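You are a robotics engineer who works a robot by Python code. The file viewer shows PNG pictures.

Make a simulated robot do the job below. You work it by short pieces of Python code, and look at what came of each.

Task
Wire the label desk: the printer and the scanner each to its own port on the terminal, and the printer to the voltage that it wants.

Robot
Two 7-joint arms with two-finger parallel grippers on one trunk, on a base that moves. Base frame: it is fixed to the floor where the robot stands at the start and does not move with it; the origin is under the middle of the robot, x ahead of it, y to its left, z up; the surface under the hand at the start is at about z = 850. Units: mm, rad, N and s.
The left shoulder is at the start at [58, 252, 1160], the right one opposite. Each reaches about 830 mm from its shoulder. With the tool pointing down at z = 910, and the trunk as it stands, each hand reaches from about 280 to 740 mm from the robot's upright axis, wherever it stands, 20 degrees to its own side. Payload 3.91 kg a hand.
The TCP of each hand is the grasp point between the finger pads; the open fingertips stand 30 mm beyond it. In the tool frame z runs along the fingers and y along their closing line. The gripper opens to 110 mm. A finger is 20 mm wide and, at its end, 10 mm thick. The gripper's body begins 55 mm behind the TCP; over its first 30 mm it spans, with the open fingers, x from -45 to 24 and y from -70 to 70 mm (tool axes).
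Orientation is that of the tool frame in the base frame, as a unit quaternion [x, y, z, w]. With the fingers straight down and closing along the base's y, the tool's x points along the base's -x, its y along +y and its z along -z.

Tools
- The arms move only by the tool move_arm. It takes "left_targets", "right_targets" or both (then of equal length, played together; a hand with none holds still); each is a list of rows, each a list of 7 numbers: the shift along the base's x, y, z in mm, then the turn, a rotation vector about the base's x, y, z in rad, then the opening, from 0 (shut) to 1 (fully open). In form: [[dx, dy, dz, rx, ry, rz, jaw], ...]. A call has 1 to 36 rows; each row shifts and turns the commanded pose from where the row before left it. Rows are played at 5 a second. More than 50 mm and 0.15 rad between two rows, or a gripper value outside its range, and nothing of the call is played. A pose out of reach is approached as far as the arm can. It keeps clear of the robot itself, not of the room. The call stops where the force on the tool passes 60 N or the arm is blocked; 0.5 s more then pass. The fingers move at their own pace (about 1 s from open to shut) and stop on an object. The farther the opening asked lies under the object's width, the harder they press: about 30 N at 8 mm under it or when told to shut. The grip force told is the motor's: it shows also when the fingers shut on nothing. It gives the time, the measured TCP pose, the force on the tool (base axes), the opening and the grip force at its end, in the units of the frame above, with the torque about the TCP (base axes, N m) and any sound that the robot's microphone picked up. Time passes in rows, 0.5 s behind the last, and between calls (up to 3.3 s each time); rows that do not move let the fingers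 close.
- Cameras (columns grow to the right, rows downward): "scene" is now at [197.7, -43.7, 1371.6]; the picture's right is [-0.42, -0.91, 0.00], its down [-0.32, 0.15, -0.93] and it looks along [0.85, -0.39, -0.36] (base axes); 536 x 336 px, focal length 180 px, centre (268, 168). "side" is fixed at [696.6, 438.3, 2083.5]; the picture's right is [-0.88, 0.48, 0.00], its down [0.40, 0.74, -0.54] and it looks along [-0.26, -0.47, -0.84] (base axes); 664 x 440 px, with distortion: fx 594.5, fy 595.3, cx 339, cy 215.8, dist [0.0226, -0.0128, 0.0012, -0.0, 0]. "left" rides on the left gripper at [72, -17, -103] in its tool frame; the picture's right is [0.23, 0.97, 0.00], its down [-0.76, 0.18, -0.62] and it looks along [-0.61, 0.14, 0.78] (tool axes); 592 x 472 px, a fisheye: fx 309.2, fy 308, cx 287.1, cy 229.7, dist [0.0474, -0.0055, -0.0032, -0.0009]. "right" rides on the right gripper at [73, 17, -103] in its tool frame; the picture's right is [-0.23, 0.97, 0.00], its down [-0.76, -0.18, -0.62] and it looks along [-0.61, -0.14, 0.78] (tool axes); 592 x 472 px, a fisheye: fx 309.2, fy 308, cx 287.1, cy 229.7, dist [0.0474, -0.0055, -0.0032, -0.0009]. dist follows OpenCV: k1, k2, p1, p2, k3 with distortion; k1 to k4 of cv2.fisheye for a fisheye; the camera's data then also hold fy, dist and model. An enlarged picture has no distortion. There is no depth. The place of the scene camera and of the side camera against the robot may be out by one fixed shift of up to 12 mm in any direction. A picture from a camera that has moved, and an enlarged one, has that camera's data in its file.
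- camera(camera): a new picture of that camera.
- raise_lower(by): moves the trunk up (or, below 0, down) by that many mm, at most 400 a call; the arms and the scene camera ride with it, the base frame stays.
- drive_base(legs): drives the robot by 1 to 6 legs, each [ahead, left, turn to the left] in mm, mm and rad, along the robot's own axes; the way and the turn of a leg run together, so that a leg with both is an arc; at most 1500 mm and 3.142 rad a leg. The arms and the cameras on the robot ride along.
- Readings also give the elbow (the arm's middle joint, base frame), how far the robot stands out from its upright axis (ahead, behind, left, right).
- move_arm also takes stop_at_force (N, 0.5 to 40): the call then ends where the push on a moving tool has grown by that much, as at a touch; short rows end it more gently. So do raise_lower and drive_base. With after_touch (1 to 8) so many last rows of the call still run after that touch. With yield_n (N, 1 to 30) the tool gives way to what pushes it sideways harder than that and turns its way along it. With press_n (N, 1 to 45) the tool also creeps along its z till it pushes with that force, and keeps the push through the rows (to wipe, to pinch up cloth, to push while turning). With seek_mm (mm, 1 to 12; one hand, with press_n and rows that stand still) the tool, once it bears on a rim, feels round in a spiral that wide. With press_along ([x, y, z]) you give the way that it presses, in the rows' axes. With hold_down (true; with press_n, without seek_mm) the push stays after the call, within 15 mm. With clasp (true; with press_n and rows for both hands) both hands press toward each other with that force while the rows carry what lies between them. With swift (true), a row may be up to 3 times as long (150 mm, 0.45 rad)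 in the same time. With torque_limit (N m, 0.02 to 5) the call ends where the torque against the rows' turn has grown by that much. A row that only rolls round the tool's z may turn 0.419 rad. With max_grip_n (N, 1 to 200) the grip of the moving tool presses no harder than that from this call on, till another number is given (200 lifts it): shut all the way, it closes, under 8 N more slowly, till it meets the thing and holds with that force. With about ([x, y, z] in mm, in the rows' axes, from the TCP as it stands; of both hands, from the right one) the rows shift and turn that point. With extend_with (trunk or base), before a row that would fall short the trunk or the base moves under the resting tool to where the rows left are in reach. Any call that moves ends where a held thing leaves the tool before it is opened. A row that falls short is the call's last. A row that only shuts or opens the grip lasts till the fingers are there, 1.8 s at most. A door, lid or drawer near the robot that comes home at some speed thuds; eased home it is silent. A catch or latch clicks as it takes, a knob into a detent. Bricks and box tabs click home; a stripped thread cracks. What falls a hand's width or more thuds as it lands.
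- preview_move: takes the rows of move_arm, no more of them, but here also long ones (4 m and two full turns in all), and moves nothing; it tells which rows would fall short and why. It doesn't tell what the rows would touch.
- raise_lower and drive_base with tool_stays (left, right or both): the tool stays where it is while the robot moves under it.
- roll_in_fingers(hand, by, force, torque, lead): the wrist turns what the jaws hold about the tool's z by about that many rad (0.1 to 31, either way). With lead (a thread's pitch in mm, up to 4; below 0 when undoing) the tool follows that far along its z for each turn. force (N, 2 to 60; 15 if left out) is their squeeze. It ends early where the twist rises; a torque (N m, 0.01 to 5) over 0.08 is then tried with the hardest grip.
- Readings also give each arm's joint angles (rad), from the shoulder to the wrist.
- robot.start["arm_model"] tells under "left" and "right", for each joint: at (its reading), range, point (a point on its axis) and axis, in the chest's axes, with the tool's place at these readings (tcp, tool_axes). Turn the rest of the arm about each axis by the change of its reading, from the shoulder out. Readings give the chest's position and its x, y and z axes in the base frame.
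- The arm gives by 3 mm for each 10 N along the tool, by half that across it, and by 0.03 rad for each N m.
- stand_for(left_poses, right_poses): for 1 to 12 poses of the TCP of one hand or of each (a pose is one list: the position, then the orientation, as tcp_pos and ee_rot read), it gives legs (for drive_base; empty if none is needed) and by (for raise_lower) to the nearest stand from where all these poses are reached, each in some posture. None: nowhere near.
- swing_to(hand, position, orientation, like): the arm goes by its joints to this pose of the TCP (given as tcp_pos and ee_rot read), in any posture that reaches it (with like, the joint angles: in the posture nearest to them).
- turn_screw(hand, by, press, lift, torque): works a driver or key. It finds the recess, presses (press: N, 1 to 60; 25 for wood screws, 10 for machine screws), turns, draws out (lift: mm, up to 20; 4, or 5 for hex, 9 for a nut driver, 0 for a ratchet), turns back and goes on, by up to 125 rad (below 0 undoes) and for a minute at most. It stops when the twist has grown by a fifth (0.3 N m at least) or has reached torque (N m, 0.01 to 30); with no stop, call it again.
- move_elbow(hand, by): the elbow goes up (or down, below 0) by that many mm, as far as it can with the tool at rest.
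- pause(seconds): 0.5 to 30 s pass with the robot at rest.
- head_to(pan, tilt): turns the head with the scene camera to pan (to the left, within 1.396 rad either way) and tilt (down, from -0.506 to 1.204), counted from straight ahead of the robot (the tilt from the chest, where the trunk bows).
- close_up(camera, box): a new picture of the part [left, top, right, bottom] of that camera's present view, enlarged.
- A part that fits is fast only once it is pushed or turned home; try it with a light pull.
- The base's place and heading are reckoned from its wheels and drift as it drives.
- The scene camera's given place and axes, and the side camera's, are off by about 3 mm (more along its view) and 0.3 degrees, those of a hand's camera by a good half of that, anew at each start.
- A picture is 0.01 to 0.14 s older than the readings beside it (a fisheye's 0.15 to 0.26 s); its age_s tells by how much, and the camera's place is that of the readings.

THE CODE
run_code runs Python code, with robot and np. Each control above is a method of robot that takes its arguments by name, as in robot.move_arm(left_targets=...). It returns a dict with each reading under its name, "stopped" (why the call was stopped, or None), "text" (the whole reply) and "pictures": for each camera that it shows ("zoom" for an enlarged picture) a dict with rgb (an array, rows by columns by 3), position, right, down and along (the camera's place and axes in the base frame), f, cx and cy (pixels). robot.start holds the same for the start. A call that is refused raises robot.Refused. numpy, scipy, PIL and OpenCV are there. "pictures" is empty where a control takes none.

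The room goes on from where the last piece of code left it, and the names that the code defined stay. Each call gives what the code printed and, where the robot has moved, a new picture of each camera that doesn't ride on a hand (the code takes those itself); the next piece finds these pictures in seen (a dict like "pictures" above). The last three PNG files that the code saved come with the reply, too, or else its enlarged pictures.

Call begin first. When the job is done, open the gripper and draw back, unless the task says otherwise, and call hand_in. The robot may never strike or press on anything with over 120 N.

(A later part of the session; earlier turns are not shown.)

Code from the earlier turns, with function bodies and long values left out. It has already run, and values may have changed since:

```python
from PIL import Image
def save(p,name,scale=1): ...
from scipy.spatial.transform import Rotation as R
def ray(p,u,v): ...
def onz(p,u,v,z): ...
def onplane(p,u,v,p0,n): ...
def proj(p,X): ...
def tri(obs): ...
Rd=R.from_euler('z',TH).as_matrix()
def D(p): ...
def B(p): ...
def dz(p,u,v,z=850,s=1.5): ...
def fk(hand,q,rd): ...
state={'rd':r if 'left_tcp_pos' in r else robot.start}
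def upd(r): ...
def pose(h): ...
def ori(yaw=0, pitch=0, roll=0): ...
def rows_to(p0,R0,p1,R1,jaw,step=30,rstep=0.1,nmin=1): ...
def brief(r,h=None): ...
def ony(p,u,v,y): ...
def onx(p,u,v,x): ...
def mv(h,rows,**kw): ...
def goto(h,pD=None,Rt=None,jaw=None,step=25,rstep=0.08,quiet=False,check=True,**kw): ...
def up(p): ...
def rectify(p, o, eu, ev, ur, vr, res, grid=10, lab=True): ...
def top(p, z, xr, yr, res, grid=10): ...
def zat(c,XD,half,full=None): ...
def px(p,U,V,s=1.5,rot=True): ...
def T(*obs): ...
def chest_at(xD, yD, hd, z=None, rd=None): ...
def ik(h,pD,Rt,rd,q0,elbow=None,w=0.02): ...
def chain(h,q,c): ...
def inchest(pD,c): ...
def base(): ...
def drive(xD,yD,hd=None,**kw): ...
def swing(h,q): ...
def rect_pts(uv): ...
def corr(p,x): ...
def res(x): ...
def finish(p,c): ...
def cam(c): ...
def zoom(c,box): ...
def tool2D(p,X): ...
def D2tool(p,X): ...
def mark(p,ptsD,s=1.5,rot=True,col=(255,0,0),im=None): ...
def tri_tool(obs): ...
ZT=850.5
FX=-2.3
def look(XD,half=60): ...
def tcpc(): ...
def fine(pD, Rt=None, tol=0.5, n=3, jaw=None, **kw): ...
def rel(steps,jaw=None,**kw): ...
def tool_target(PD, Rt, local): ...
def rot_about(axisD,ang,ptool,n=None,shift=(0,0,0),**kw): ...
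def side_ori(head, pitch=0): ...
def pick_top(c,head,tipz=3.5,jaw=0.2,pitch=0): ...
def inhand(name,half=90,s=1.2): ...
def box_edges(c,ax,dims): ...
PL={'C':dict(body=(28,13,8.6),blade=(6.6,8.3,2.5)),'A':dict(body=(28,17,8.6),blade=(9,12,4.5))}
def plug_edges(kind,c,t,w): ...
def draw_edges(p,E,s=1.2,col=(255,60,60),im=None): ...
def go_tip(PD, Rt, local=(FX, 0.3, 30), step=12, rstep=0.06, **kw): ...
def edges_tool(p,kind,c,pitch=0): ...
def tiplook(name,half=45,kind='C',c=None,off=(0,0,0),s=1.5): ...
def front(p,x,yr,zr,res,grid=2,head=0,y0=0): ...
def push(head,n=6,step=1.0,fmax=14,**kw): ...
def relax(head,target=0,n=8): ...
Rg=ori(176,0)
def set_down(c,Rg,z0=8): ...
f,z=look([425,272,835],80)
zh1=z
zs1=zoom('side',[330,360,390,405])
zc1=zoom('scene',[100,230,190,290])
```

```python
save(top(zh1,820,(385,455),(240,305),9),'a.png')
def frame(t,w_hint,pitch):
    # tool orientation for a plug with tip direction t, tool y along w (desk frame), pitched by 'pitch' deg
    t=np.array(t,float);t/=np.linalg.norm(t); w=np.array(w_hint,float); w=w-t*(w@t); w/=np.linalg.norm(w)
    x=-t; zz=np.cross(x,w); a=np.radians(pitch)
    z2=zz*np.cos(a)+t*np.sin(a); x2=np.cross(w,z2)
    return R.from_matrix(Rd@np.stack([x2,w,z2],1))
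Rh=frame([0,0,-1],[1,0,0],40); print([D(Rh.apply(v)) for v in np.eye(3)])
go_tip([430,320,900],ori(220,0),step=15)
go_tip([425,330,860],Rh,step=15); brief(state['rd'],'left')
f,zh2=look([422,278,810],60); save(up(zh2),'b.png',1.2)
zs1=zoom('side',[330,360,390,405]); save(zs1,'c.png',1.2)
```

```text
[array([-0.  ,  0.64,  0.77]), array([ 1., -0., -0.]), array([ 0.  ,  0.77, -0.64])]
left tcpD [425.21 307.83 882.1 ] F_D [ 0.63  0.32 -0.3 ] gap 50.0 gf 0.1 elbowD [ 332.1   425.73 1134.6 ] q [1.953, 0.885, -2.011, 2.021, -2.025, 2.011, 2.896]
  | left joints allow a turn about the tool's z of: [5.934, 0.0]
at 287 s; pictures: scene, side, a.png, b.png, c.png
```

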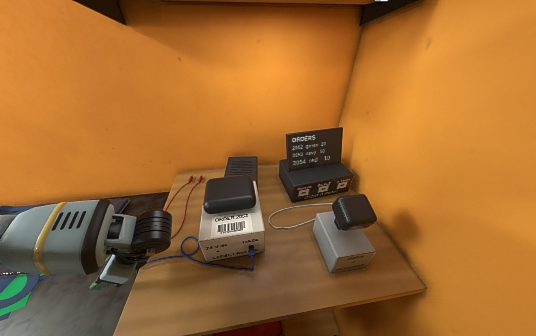

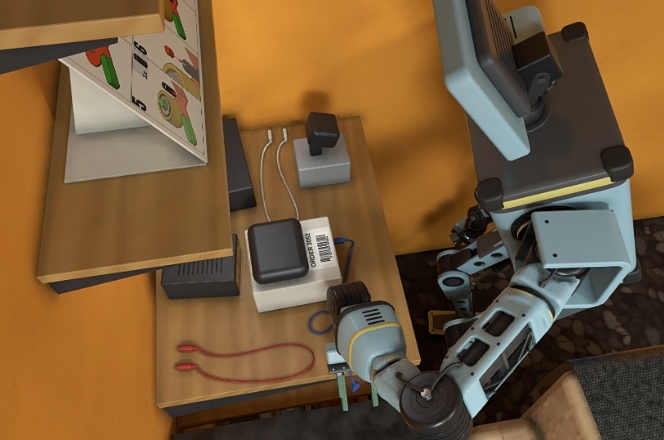

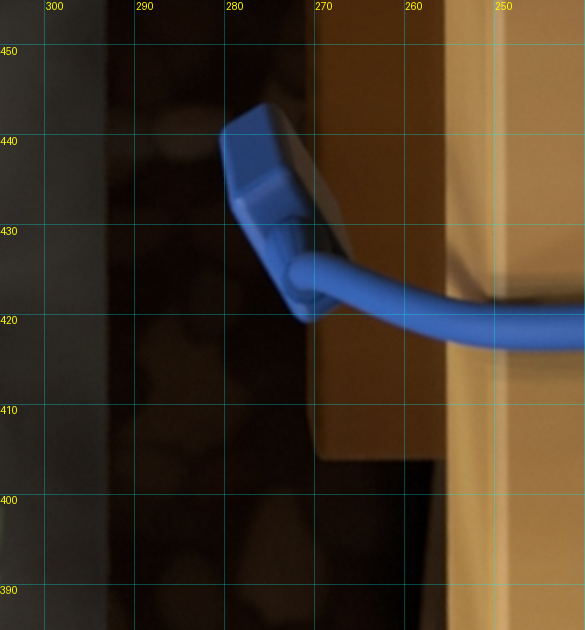

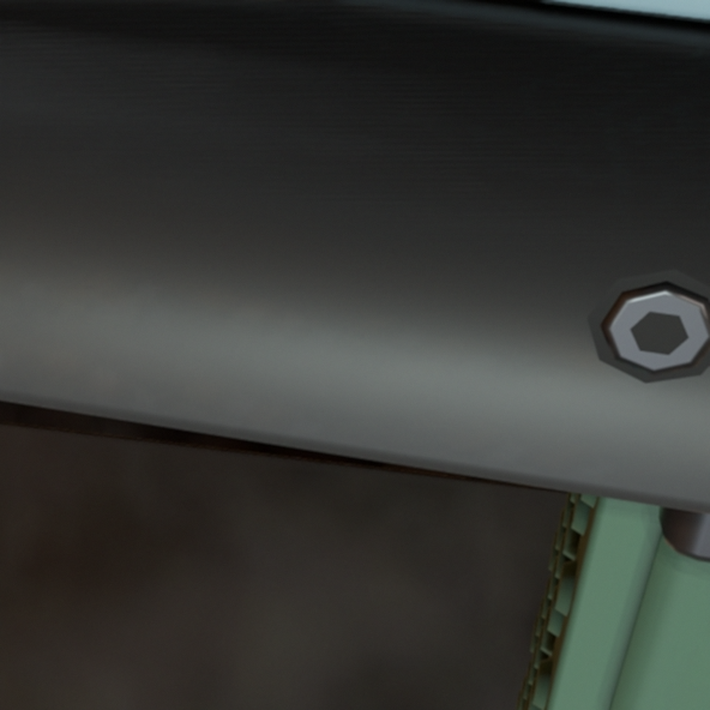

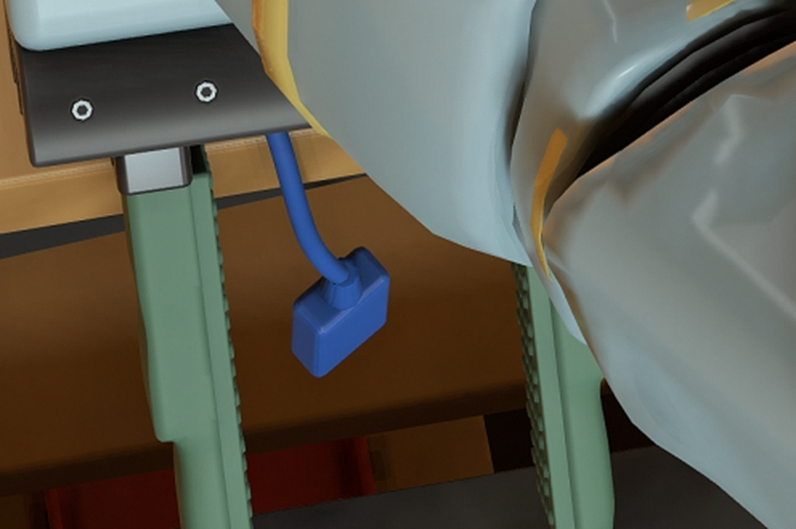

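```python
Rh=frame([0,0,-1],[-0.866,-0.5,0],35); print([D(Rh.apply(v)) for v in np.eye(3)])
assert D(Rh.apply([0,0,1]))[1]<0
go_tip([425,320,920],ori(220,0),step=15,rstep=0.08)
go_tip([410,310,920],ori(120,0),step=15,rstep=0.1)
go_tip([400,320,880],Rh,step=15); 
go_tip([402,315,845],Rh,step=10); brief(state['rd'],'left')
f,zh2=look([425,274,810],60); save(up(zh2),'b.png',1.2)
zs1=zoom('side',[330,360,390,405]); save(zs1,'c.png',1.2)
```

```text
[array([ 0.29, -0.5 ,  0.82]), array([-0.87, -0.5 , -0.  ]), array([ 0.41, -0.71, -0.57])]
left tcpD [389.45 335.12 863.5 ] F_D [ 0.22 -0.03  1.  ] gap 50.0 gf 0.0 elbowD [  57.95  551.93 1126.6 ] q [2.194, 1.822, -2.332, 2.005, -0.703, 0.553, -1.52]
  | left joints allow a turn about the tool's z of: [1.745, -6.109]
at 299 s; pictures: scene, side, b.png, c.png
```

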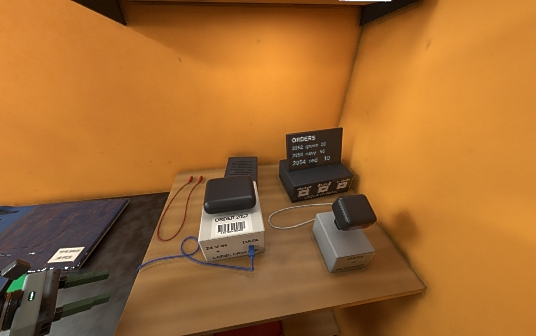

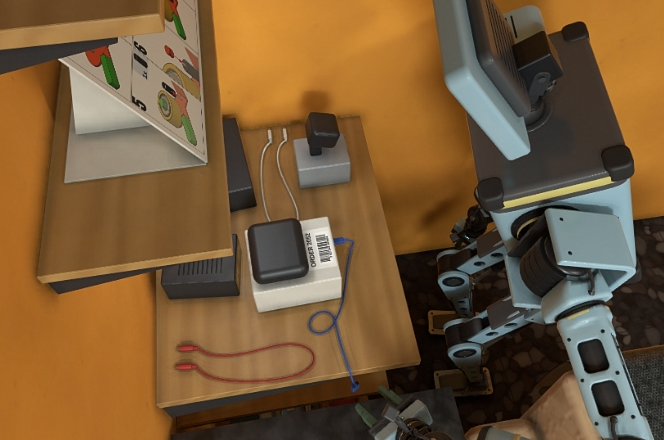

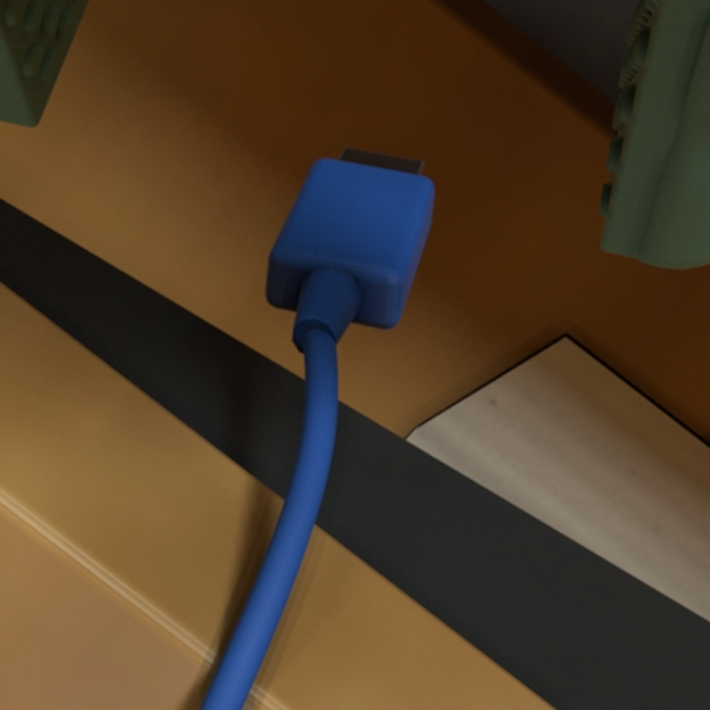

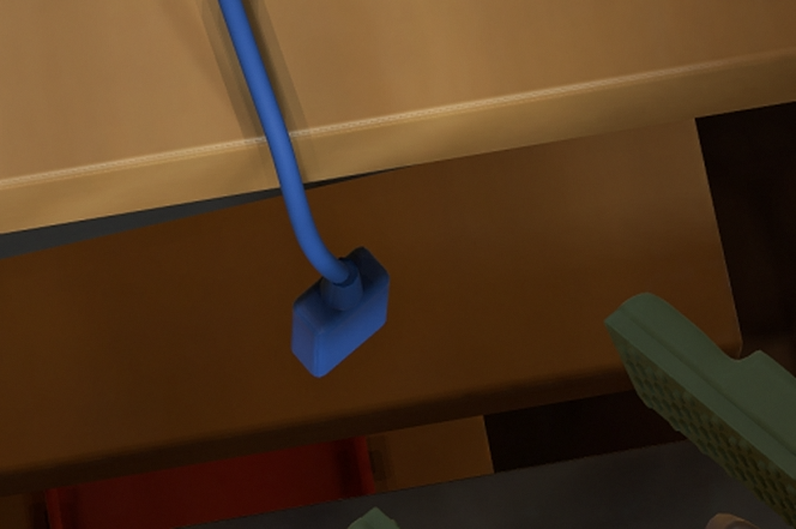

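```python
s=1.2
a1,e=T(px(zh1,385,393,s),px(zh2,398,277,s)); print('rear outer +x',a1,e)
a2,e=T(px(zh1,358,322,s),px(zh2,272,255,s)); print('rear outer -x',a2,e)
a3,e=T(px(zh1,386,438,s),px(zh2,433,178,s)); print('front outer +x',a3,e)
print('relief',T(px(zh1,352,347,s),px(zh2,317,335,s)))
t=(a3-a1);t/=np.linalg.norm(t); w=a2-a1; print(np.linalg.norm(w),np.linalg.norm(a3-a1)); w-=t*(w@t); w/=np.linalg.norm(w); n=np.cross(t,w); print(t,w,n)
Rh2=frame([0,0,-1],[-0.866,-0.5,0],20)
go_tip([400,320,830],Rh2,step=10)
f,zh3=look((a1+a2)/2+t*14,60); 
cA=(a1+a2)/2+t*13.3-n*3.6*np.sign(n[1])
PL['A']=dict(body=(28,18,8.8),blade=(9,12,4.5))
for zz,nm in [(zh1,'a.png'),(zh2,'b.png'),(zh3,'c.png')]: draw_edges(zz,plug_edges('A',cA,t,w)).save(nm)
print(cA)
```

```text
rear outer +x [426.37 278.53 802.29] [0.53, 0.53]
rear outer -x [412.44 270.03 802.5 ] [0.39, 0.39]
front outer +x [426.79 279.15 775.49] [0.45, 0.45]
relief (array([421.64, 270.68, 811.65]), [0.48, 0.48])
16.315995080404456 26.81052238399121
[ 0.02  0.02 -1.  ] [-0.85 -0.52 -0.03] [-0.52  0.85  0.01]
[421.49 271.51 789.06]
at 301 s; pictures: scene, side, a.png, b.png, c.png
```

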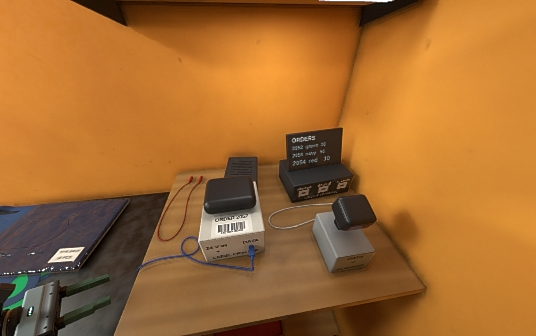

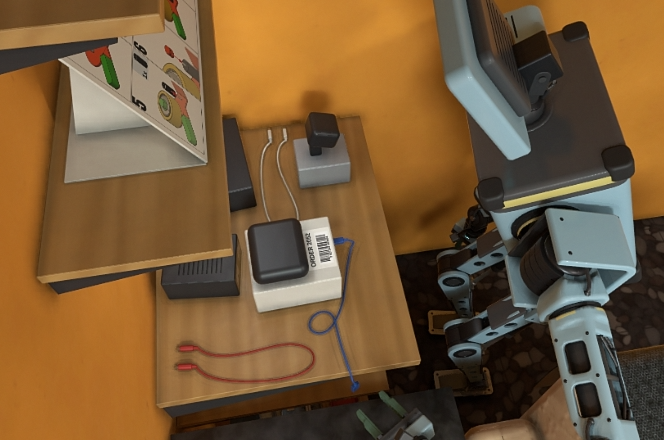

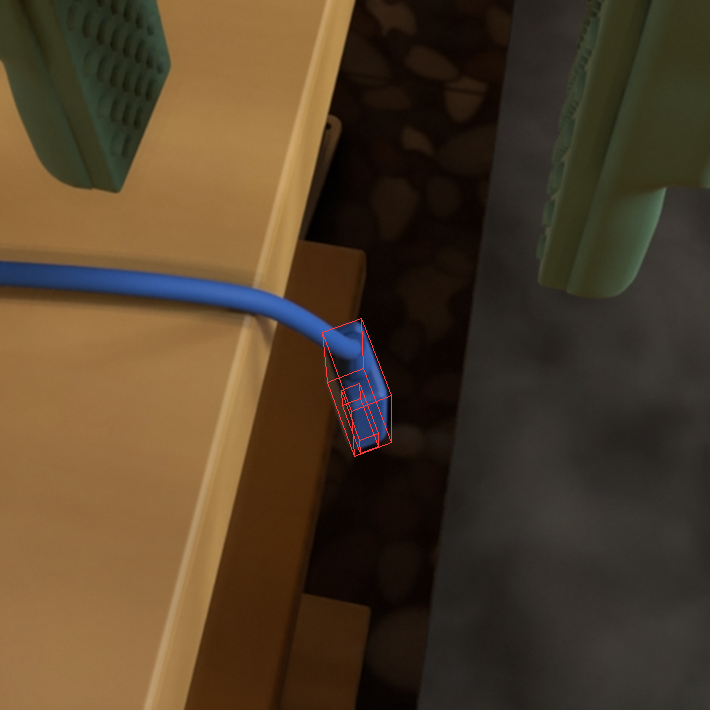

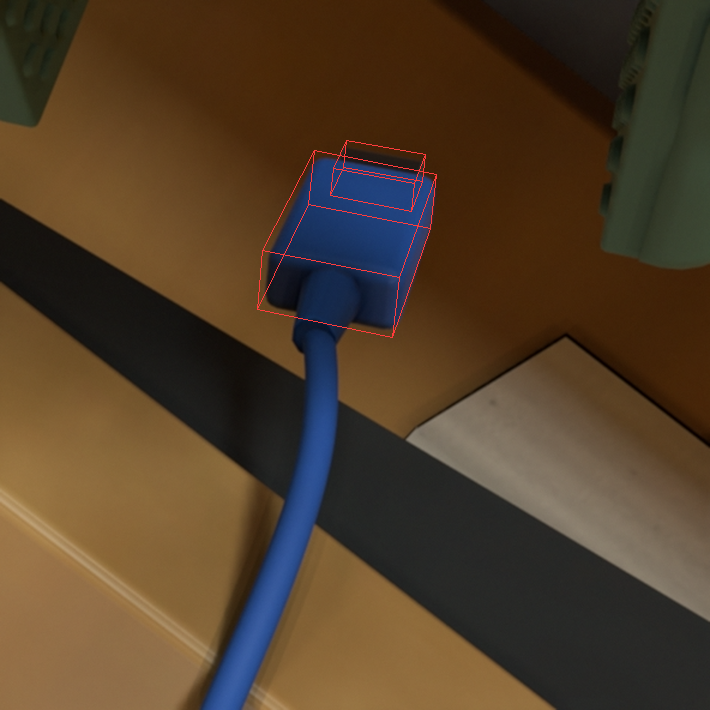

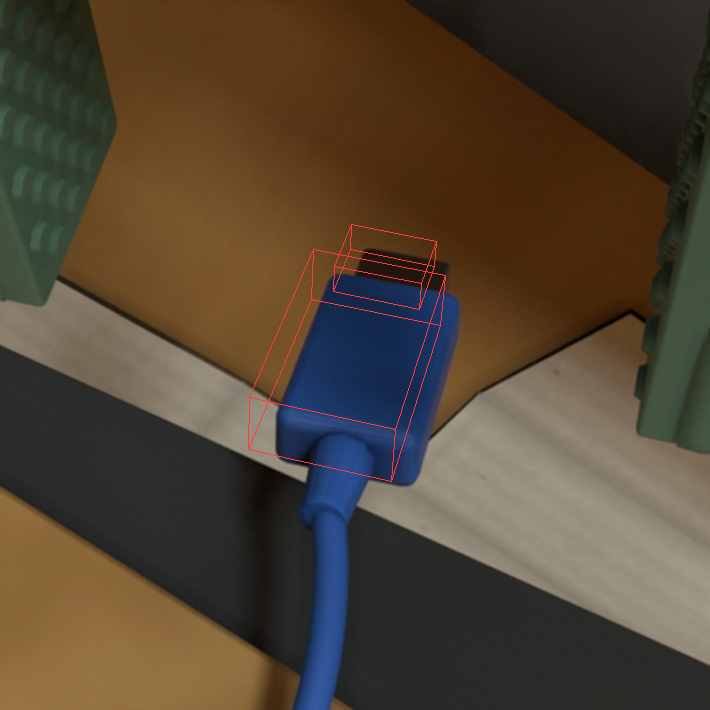

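```python
def settle(): return upd(robot.pause(seconds=0.5))
_cam=cam
def look(XD,half=60):
    settle(); f=cam('left'); return f,zat('left',XD,half,f)
def tcpc():
    settle(); f=cam('left'); return D(f['tp']),R.from_matrix(f['tR']),f
def inhand(name,half=90,s=1.2):
    settle(); f=cam('left'); z=zat('left',tool2D(f,[5,0,27]),half,f); save(up(z),name,s); return f,z
Rh=frame(t,w,30); tz=D(Rh.apply([0,0,1]))
Gp=cA-t*2.0-n*1.5
rel([[0,0,0]],jaw=0.32)
go_tip(Gp-tz*35,Rh,step=8)
fine(tool_target(Gp-tz*20,Rh,[FX,0.3,30]),Rh)
f,z=look(cA,55); draw_edges(z,plug_edges('A',cA,t,w)).save('a.png')
fine(tool_target(Gp,Rh,[FX,0.3,30]),Rh,stop_at_force=3,tol=0.8)
f,z=look(cA,70); draw_edges(z,plug_edges('A',cA,t,w)).save('b.png'); print(tool2D(f,[FX,0.3,30]),Gp)
save(zoom('side',[330,360,400,410]),'c.png',1.2)
```

```text
[422.57 271.73 791.28] [422.24 270.19 791.04]
at 312 s; pictures: scene, side, a.png, b.png, c.png
```

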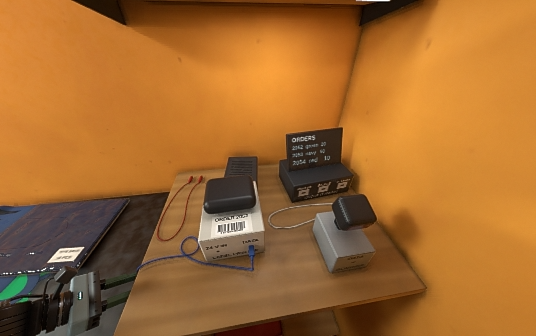

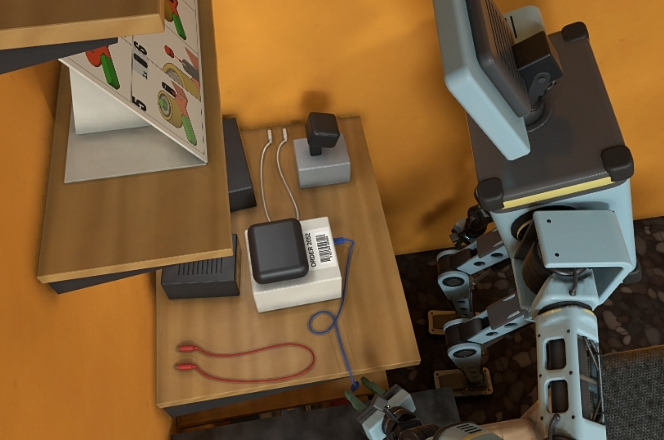

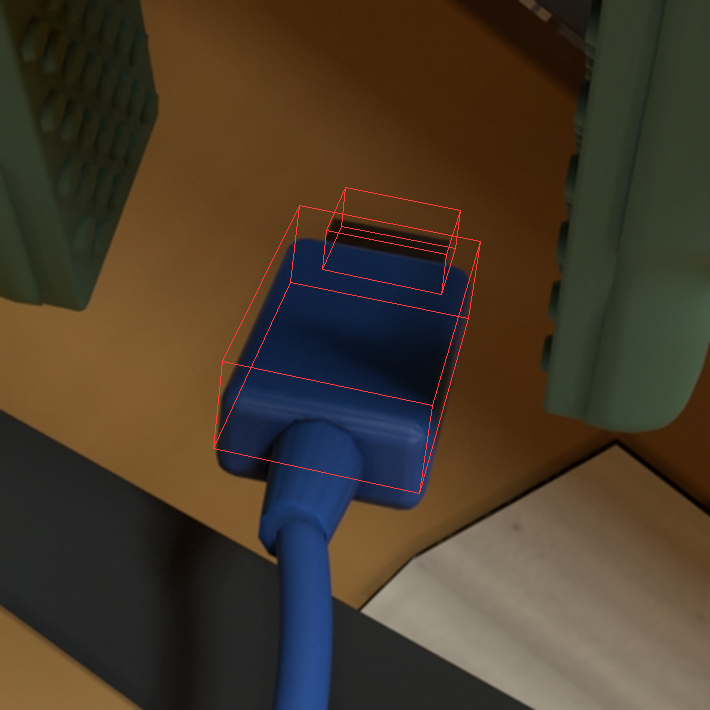

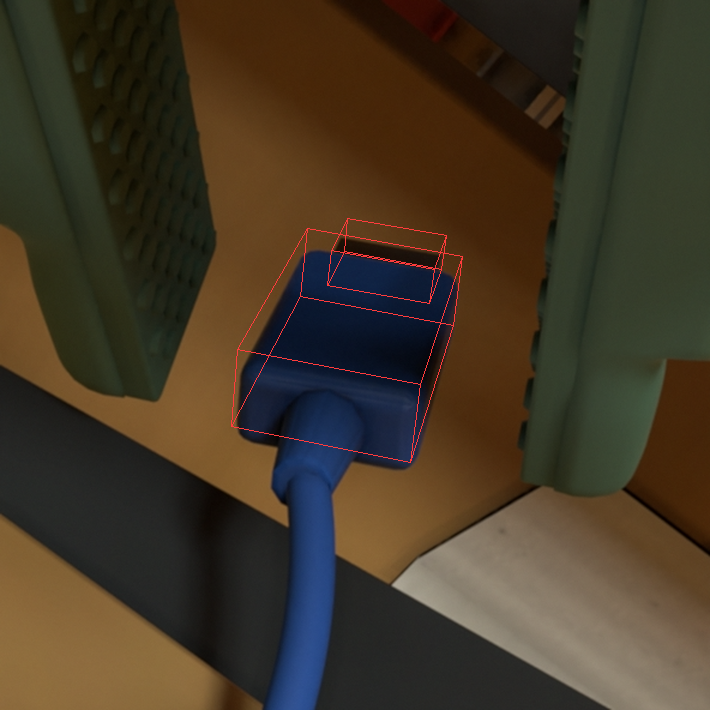

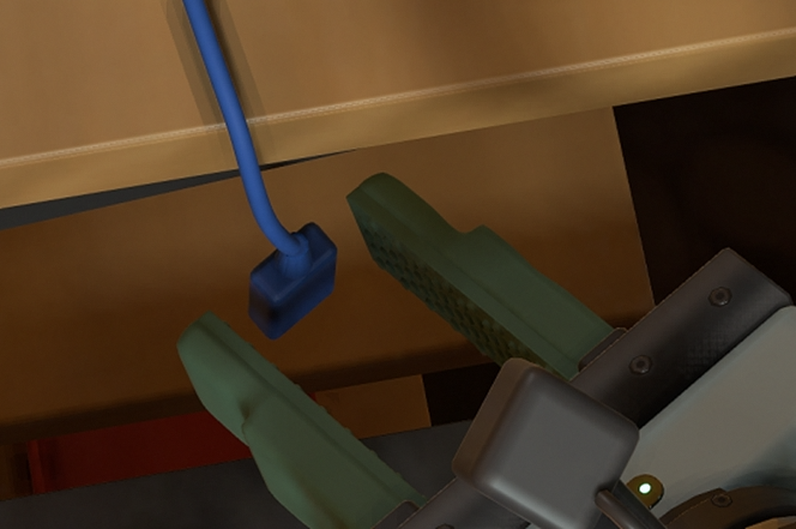

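```python
rel([list(-n*1.25)]*2+[[0,0,0]])
r=rel([[0,0,0]],jaw=0.0); brief(r,'left')
f,z=inhand('a.png',60)
save(zoom('side',[330,360,400,410]),'b.png',1.2)
go_tip([421,285,830],Rh,step=8)
go_tip([415,280,890],Rh,step=10)
f,z=inhand('c.png',60)
```

```text
left tcpD [411.74 288.84 807.9 ] F_D [ 0.64 -0.63 -0.2 ] gap 17.0 gf 30.1 elbowD [ 152.67  546.31 1135.8 ] q [1.977, 1.511, -2.426, 1.925, 0.375, 0.349, -2.557]
  | left joints allow a turn about the tool's z of: [0.524, -5.585]
at 318 s; pictures: scene, side, a.png, b.png, c.png
```

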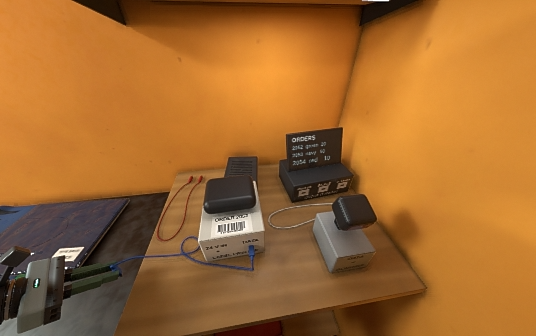

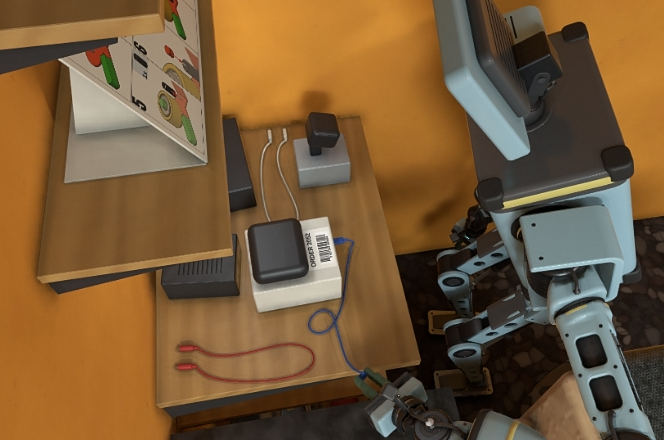

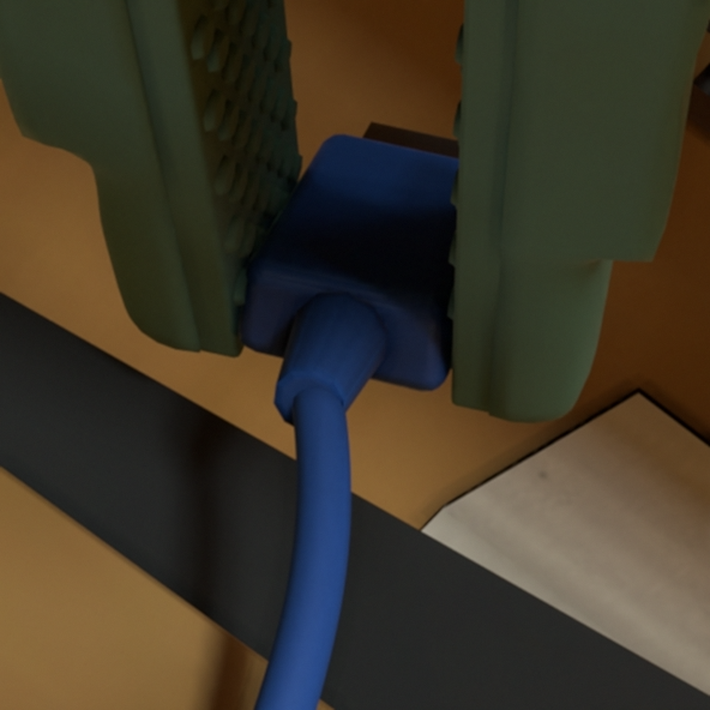

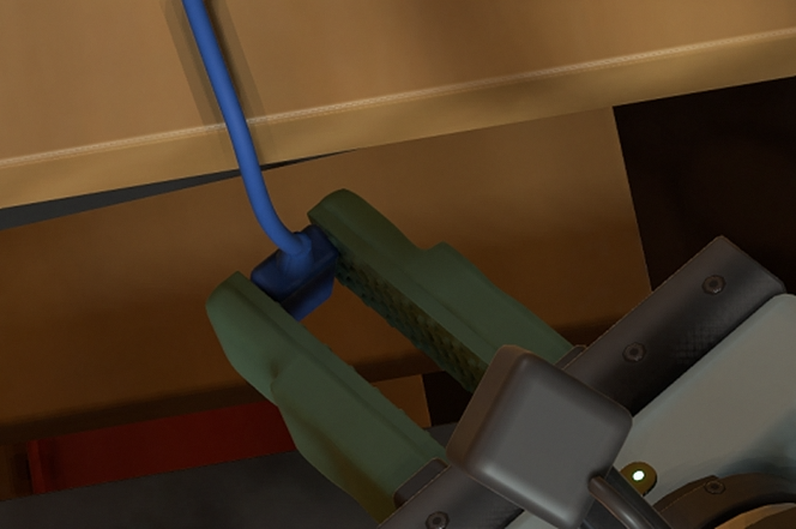

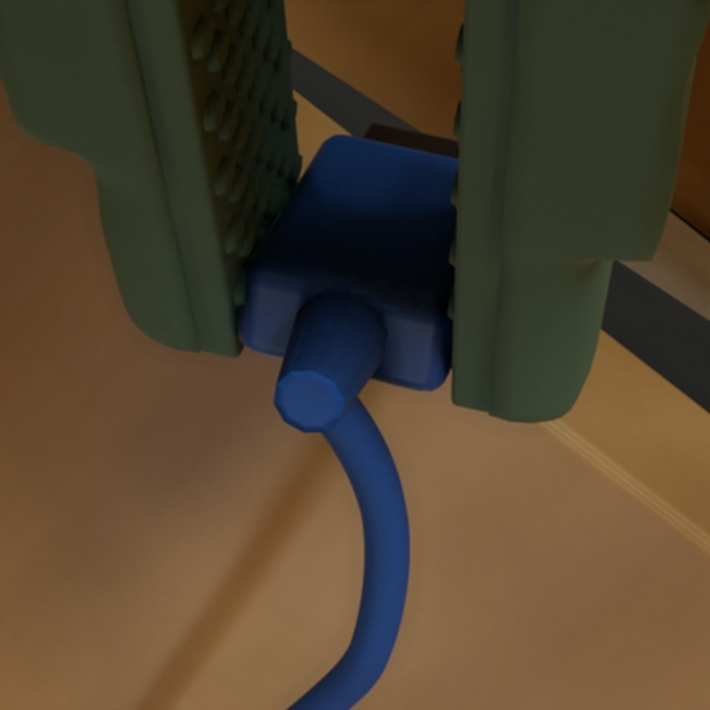

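```python
go_tip([405,235,945],ori(120),step=12)
save(zoom('side',[240,220,440,400]),'a.png',1.2)
go_tip([375,150,965],ori(60),step=12)
go_tip([365,60,975],ori(2),step=12); brief(state['rd'],'left')
settle(); f=cam('left'); save(up(f),'b.png',1.5)
save(zoom('scene',[130,200,300,320]),'c.png',1.6)
```

```text
left tcpD [ 364.4    59.12 1006.7 ] F_D [-0.25 -0.19  0.  ] gap 17.0 gf 29.8 elbowD [ 370.85  362.57 1136.1 ] q [1.89, 0.665, -1.326, 2.225, -1.532, 1.763, -1.417]
  | left joints allow a turn about the tool's z of: [1.571, -4.363]
at 331 s; pictures: scene, side, a.png, b.png, c.png
```

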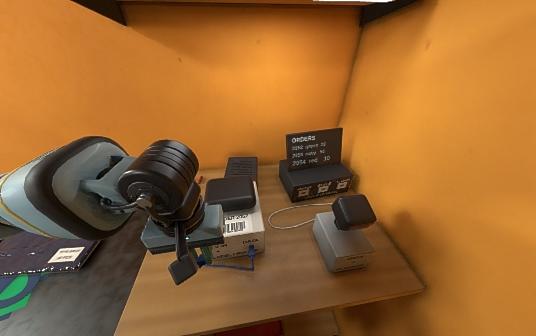

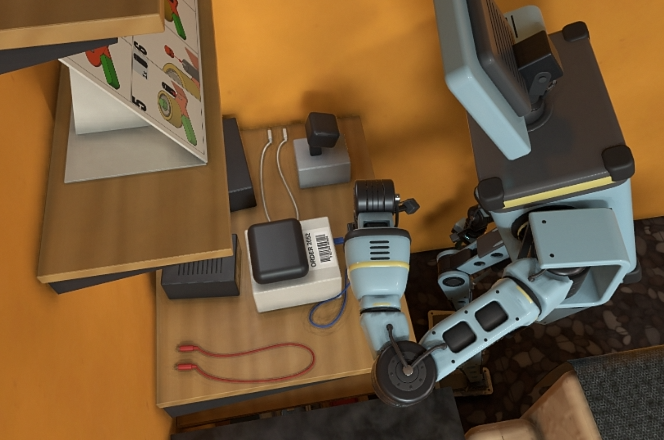

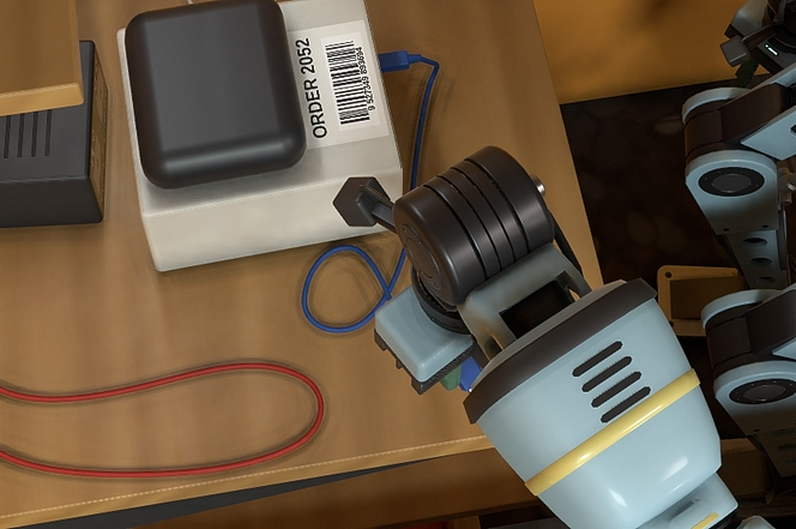

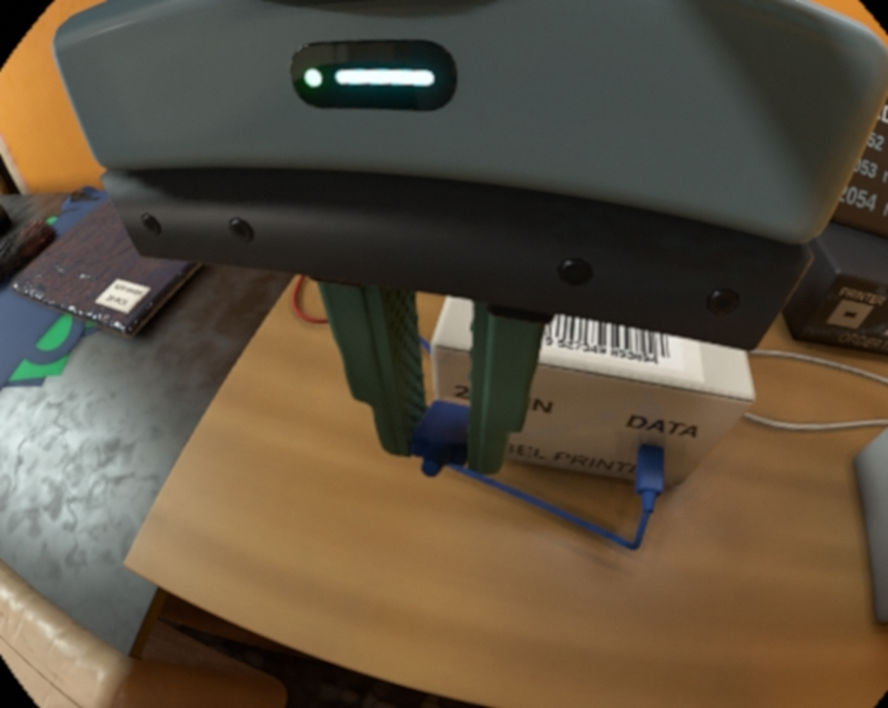

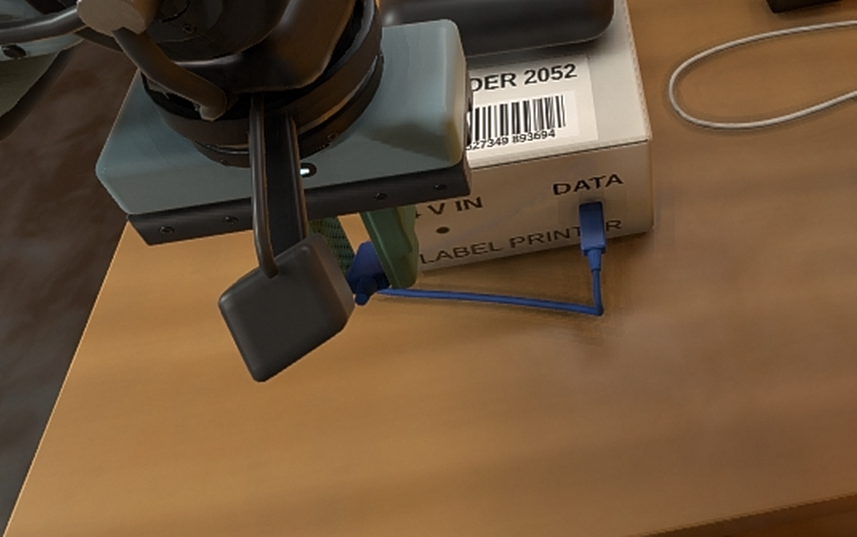

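```python
def seat(xy,head,ztop,z0=20,name='a.png'):
    Rs_=ori(head,0)
    fine(tool_target([xy[0],xy[1],ztop+z0],Rs_,[FX,0.3,30]),Rs_,tol=1.0,n=2)
    r=rel([[0,0,-1.5]]*int(z0/1.5+1),stop_at_force=1.5); f=cam('left'); print('touch',tool2D(f,[FX,0.3,30]))
    r=rel([[0,0,0]]*4,max_grip_n=4)
    for k in range(9):
        r=rel([[0,0,-0.8]]*4+[[0,0,0]]*2); f=cam('left'); tip=tool2D(f,[FX,0.3,30]); F=D(r['left_wrist_force'])
        print(tip,F,r['left_finger_gap'],r['left_gripper_force'])
        if F[2]>12 or (tip[2]<ztop+1.0 and F[2]>4.5): break
    rel([[0,0,0.8]]); r=rel([[0,0,0]]*3,max_grip_n=200)
    inhand(name,70)
    rel([[0,0,4],[0,0,4]])
go_tip([400,42,975],ori(3))
seat((439,42),3,951.3)
settle(); f=cam('left'); z=zat('left',tool2D(f,[-5,0,26]),60,f)
draw_edges(z,edges_tool(z,'A',[FX-2.5,0.3,25.6]),1.5).save('b.png')
```

```text
touch [438.21  41.25 961.94]
[437.33  41.33 959.87] [-2.79  1.05  3.8 ] 17.7 5.2
[437.43  41.06 956.87] [-3.36  0.54  3.  ] 17.7 5.2
[437.37  41.29 953.37] [-2.24 -0.56  3.7 ] 17.7 5.9
[437.53  41.99 952.06] [-3.08  1.9   4.2 ] 17.7 5.5
[437.5   41.72 951.26] [-2.68 -1.44  8.7 ] 17.6 5.9
at 347 s; pictures: scene, side, a.png, b.png
```

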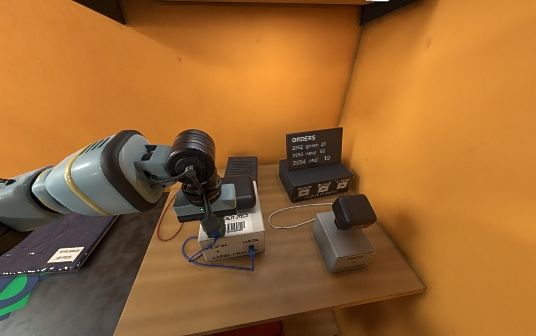

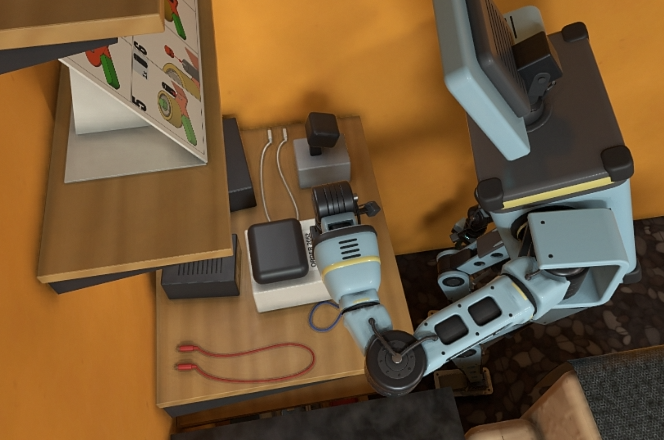

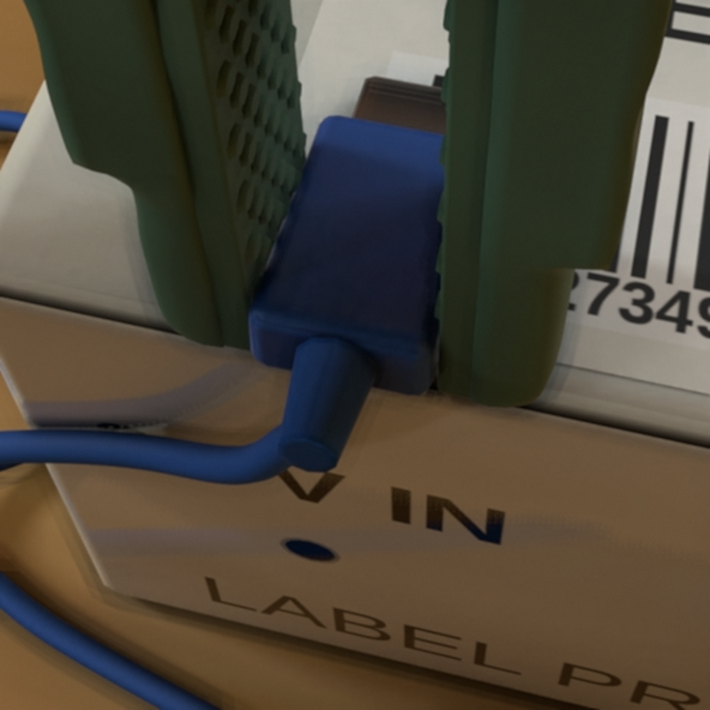

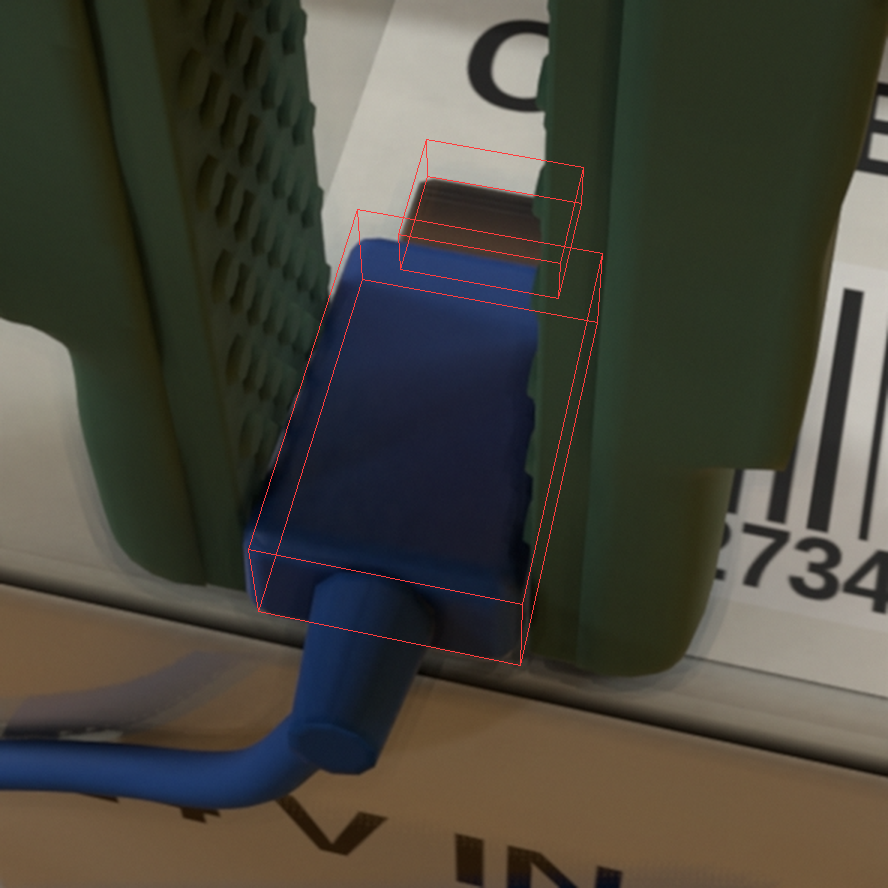

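```python
def relief_edges(p,c,pitch,L=24,r0=2.5):
    a=np.radians(pitch); t_=np.array([-np.cos(a),0,np.sin(a)]); n_=np.cross(t_,[0,1,0]); e=np.array(c)-t_*L
    P=[tool2D(p,e+r0*(np.cos(k)*np.array([0,1,0])+np.sin(k)*n_)) for k in np.linspace(0,2*np.pi,25)]
    return list(zip(P[:-1],P[1:]))
zz=zat('left',tool2D(f,[-4,0,26]),52,f)
save(up(zz),'a.png',1.6)
ims=[np.array(draw_edges(zz,edges_tool(zz,'A',c_,pt)+relief_edges(zz,c_,pt),1.3))[:,150:620] for c_,pt in [([-4.5,0.3,25.6],0),([-5.2,0.3,24.6],5),([-5.8,0.3,23.4],10)]]
save(np.hstack(ims),'b.png')
```

```text
at 347 s; pictures: a.png, b.png
```

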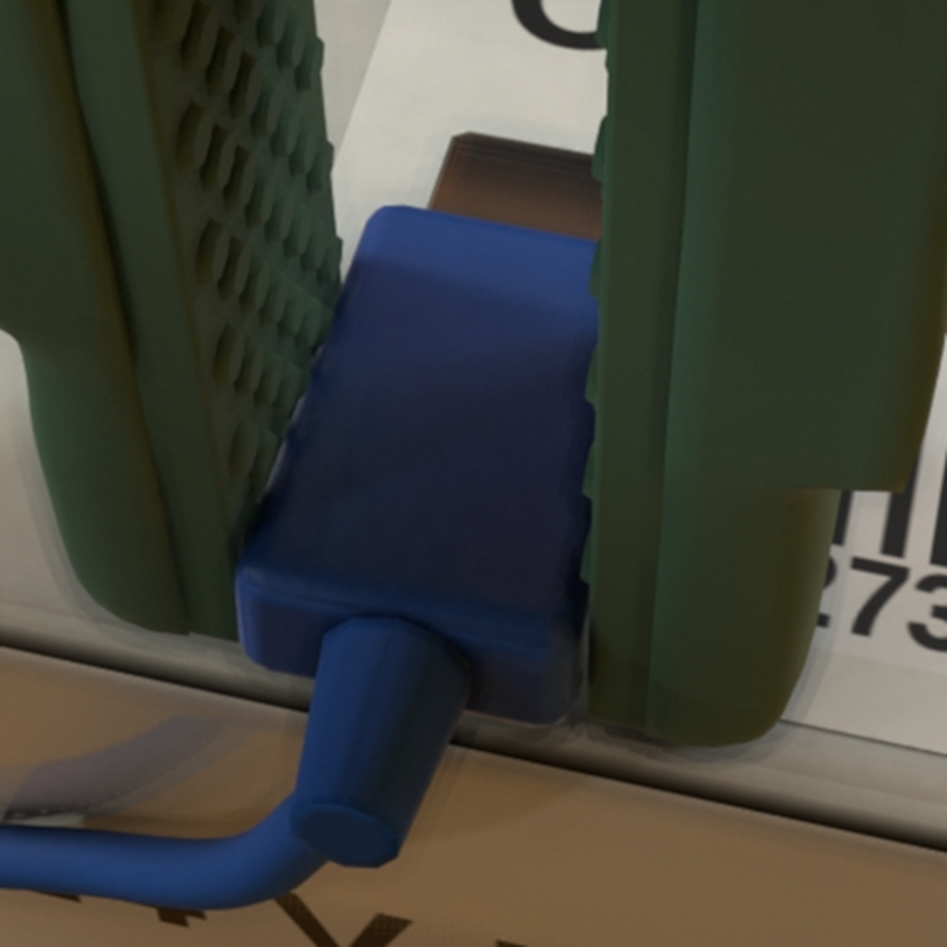

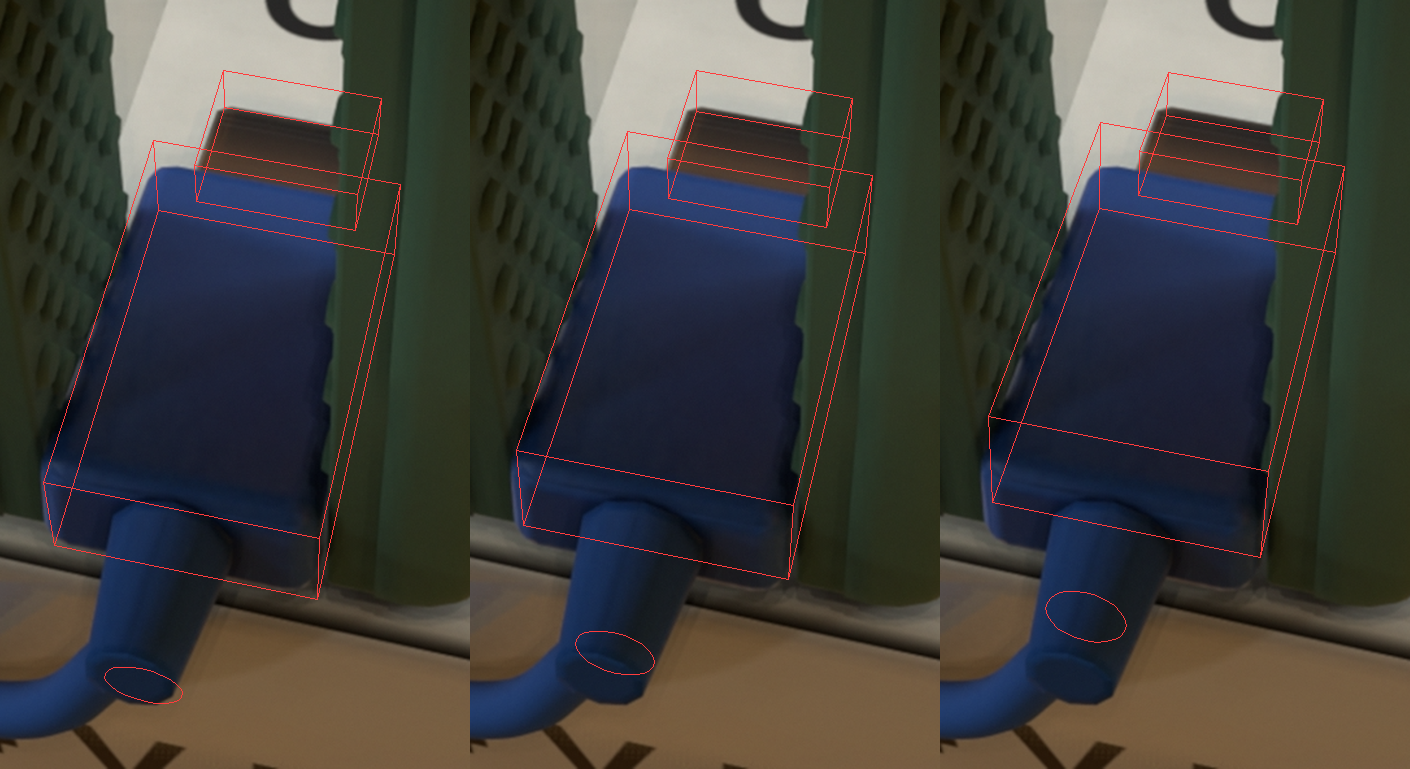

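```python
e1=D(onz(*px(zz,20,640,1.6),950.5)); e2=D(onz(*px(zz,930,838,1.6),950.5)); print(e1,e2)
xe=(e1[0]+e2[0])/2; ye=(e1[1]+e2[1])/2
def tilt_show(name,kind,models,s=1.3):
    settle(); f=cam('left'); zz=zat('left',tool2D(f,[-4,0,26]),52,f)
    ims=[np.array(draw_edges(zz,edges_tool(zz,kind,c_,pt)+relief_edges(zz,c_,pt),s))[:,150:620] for c_,pt in models]
    im=Image.fromarray(up(zz)); im=np.array(im.resize((int(im.width*s),int(im.height*s)),Image.LANCZOS))[:,150:620]
    save(np.hstack([im]+ims),name); return zz
Rs_=ori(3)
fine(tool_target([xe,ye,958],Rs_,[-20.5,0.3,30]),Rs_,tol=0.7)
r=rel([[0,0,-1]]*12,stop_at_force=1.5); settle(); f=cam('left'); print('touch',tool2D(f,[-20.5,0.3,30]),r['stopped'] is not None)
rel([[0,0,0]]*4,max_grip_n=4)
r=rel([[0,0,-0.8]]*4+[[0,0,0]]*2); f=cam('left'); print(tool2D(f,[-20.5,0.3,30]),D(r['left_wrist_force']))
zz=tilt_show('a.png','A',[([-3,0.3,24.5],0),([-3,0.3,24],4)])
```

```text
[425.26  64.97 950.5 ] [427.09  12.82 950.5 ]
touch [426.96  38.25 948.7 ] True
[427.09  37.83 947.2 ] [-0.21 -1.87  2.6 ]
at 357 s; pictures: scene, side, a.png
```

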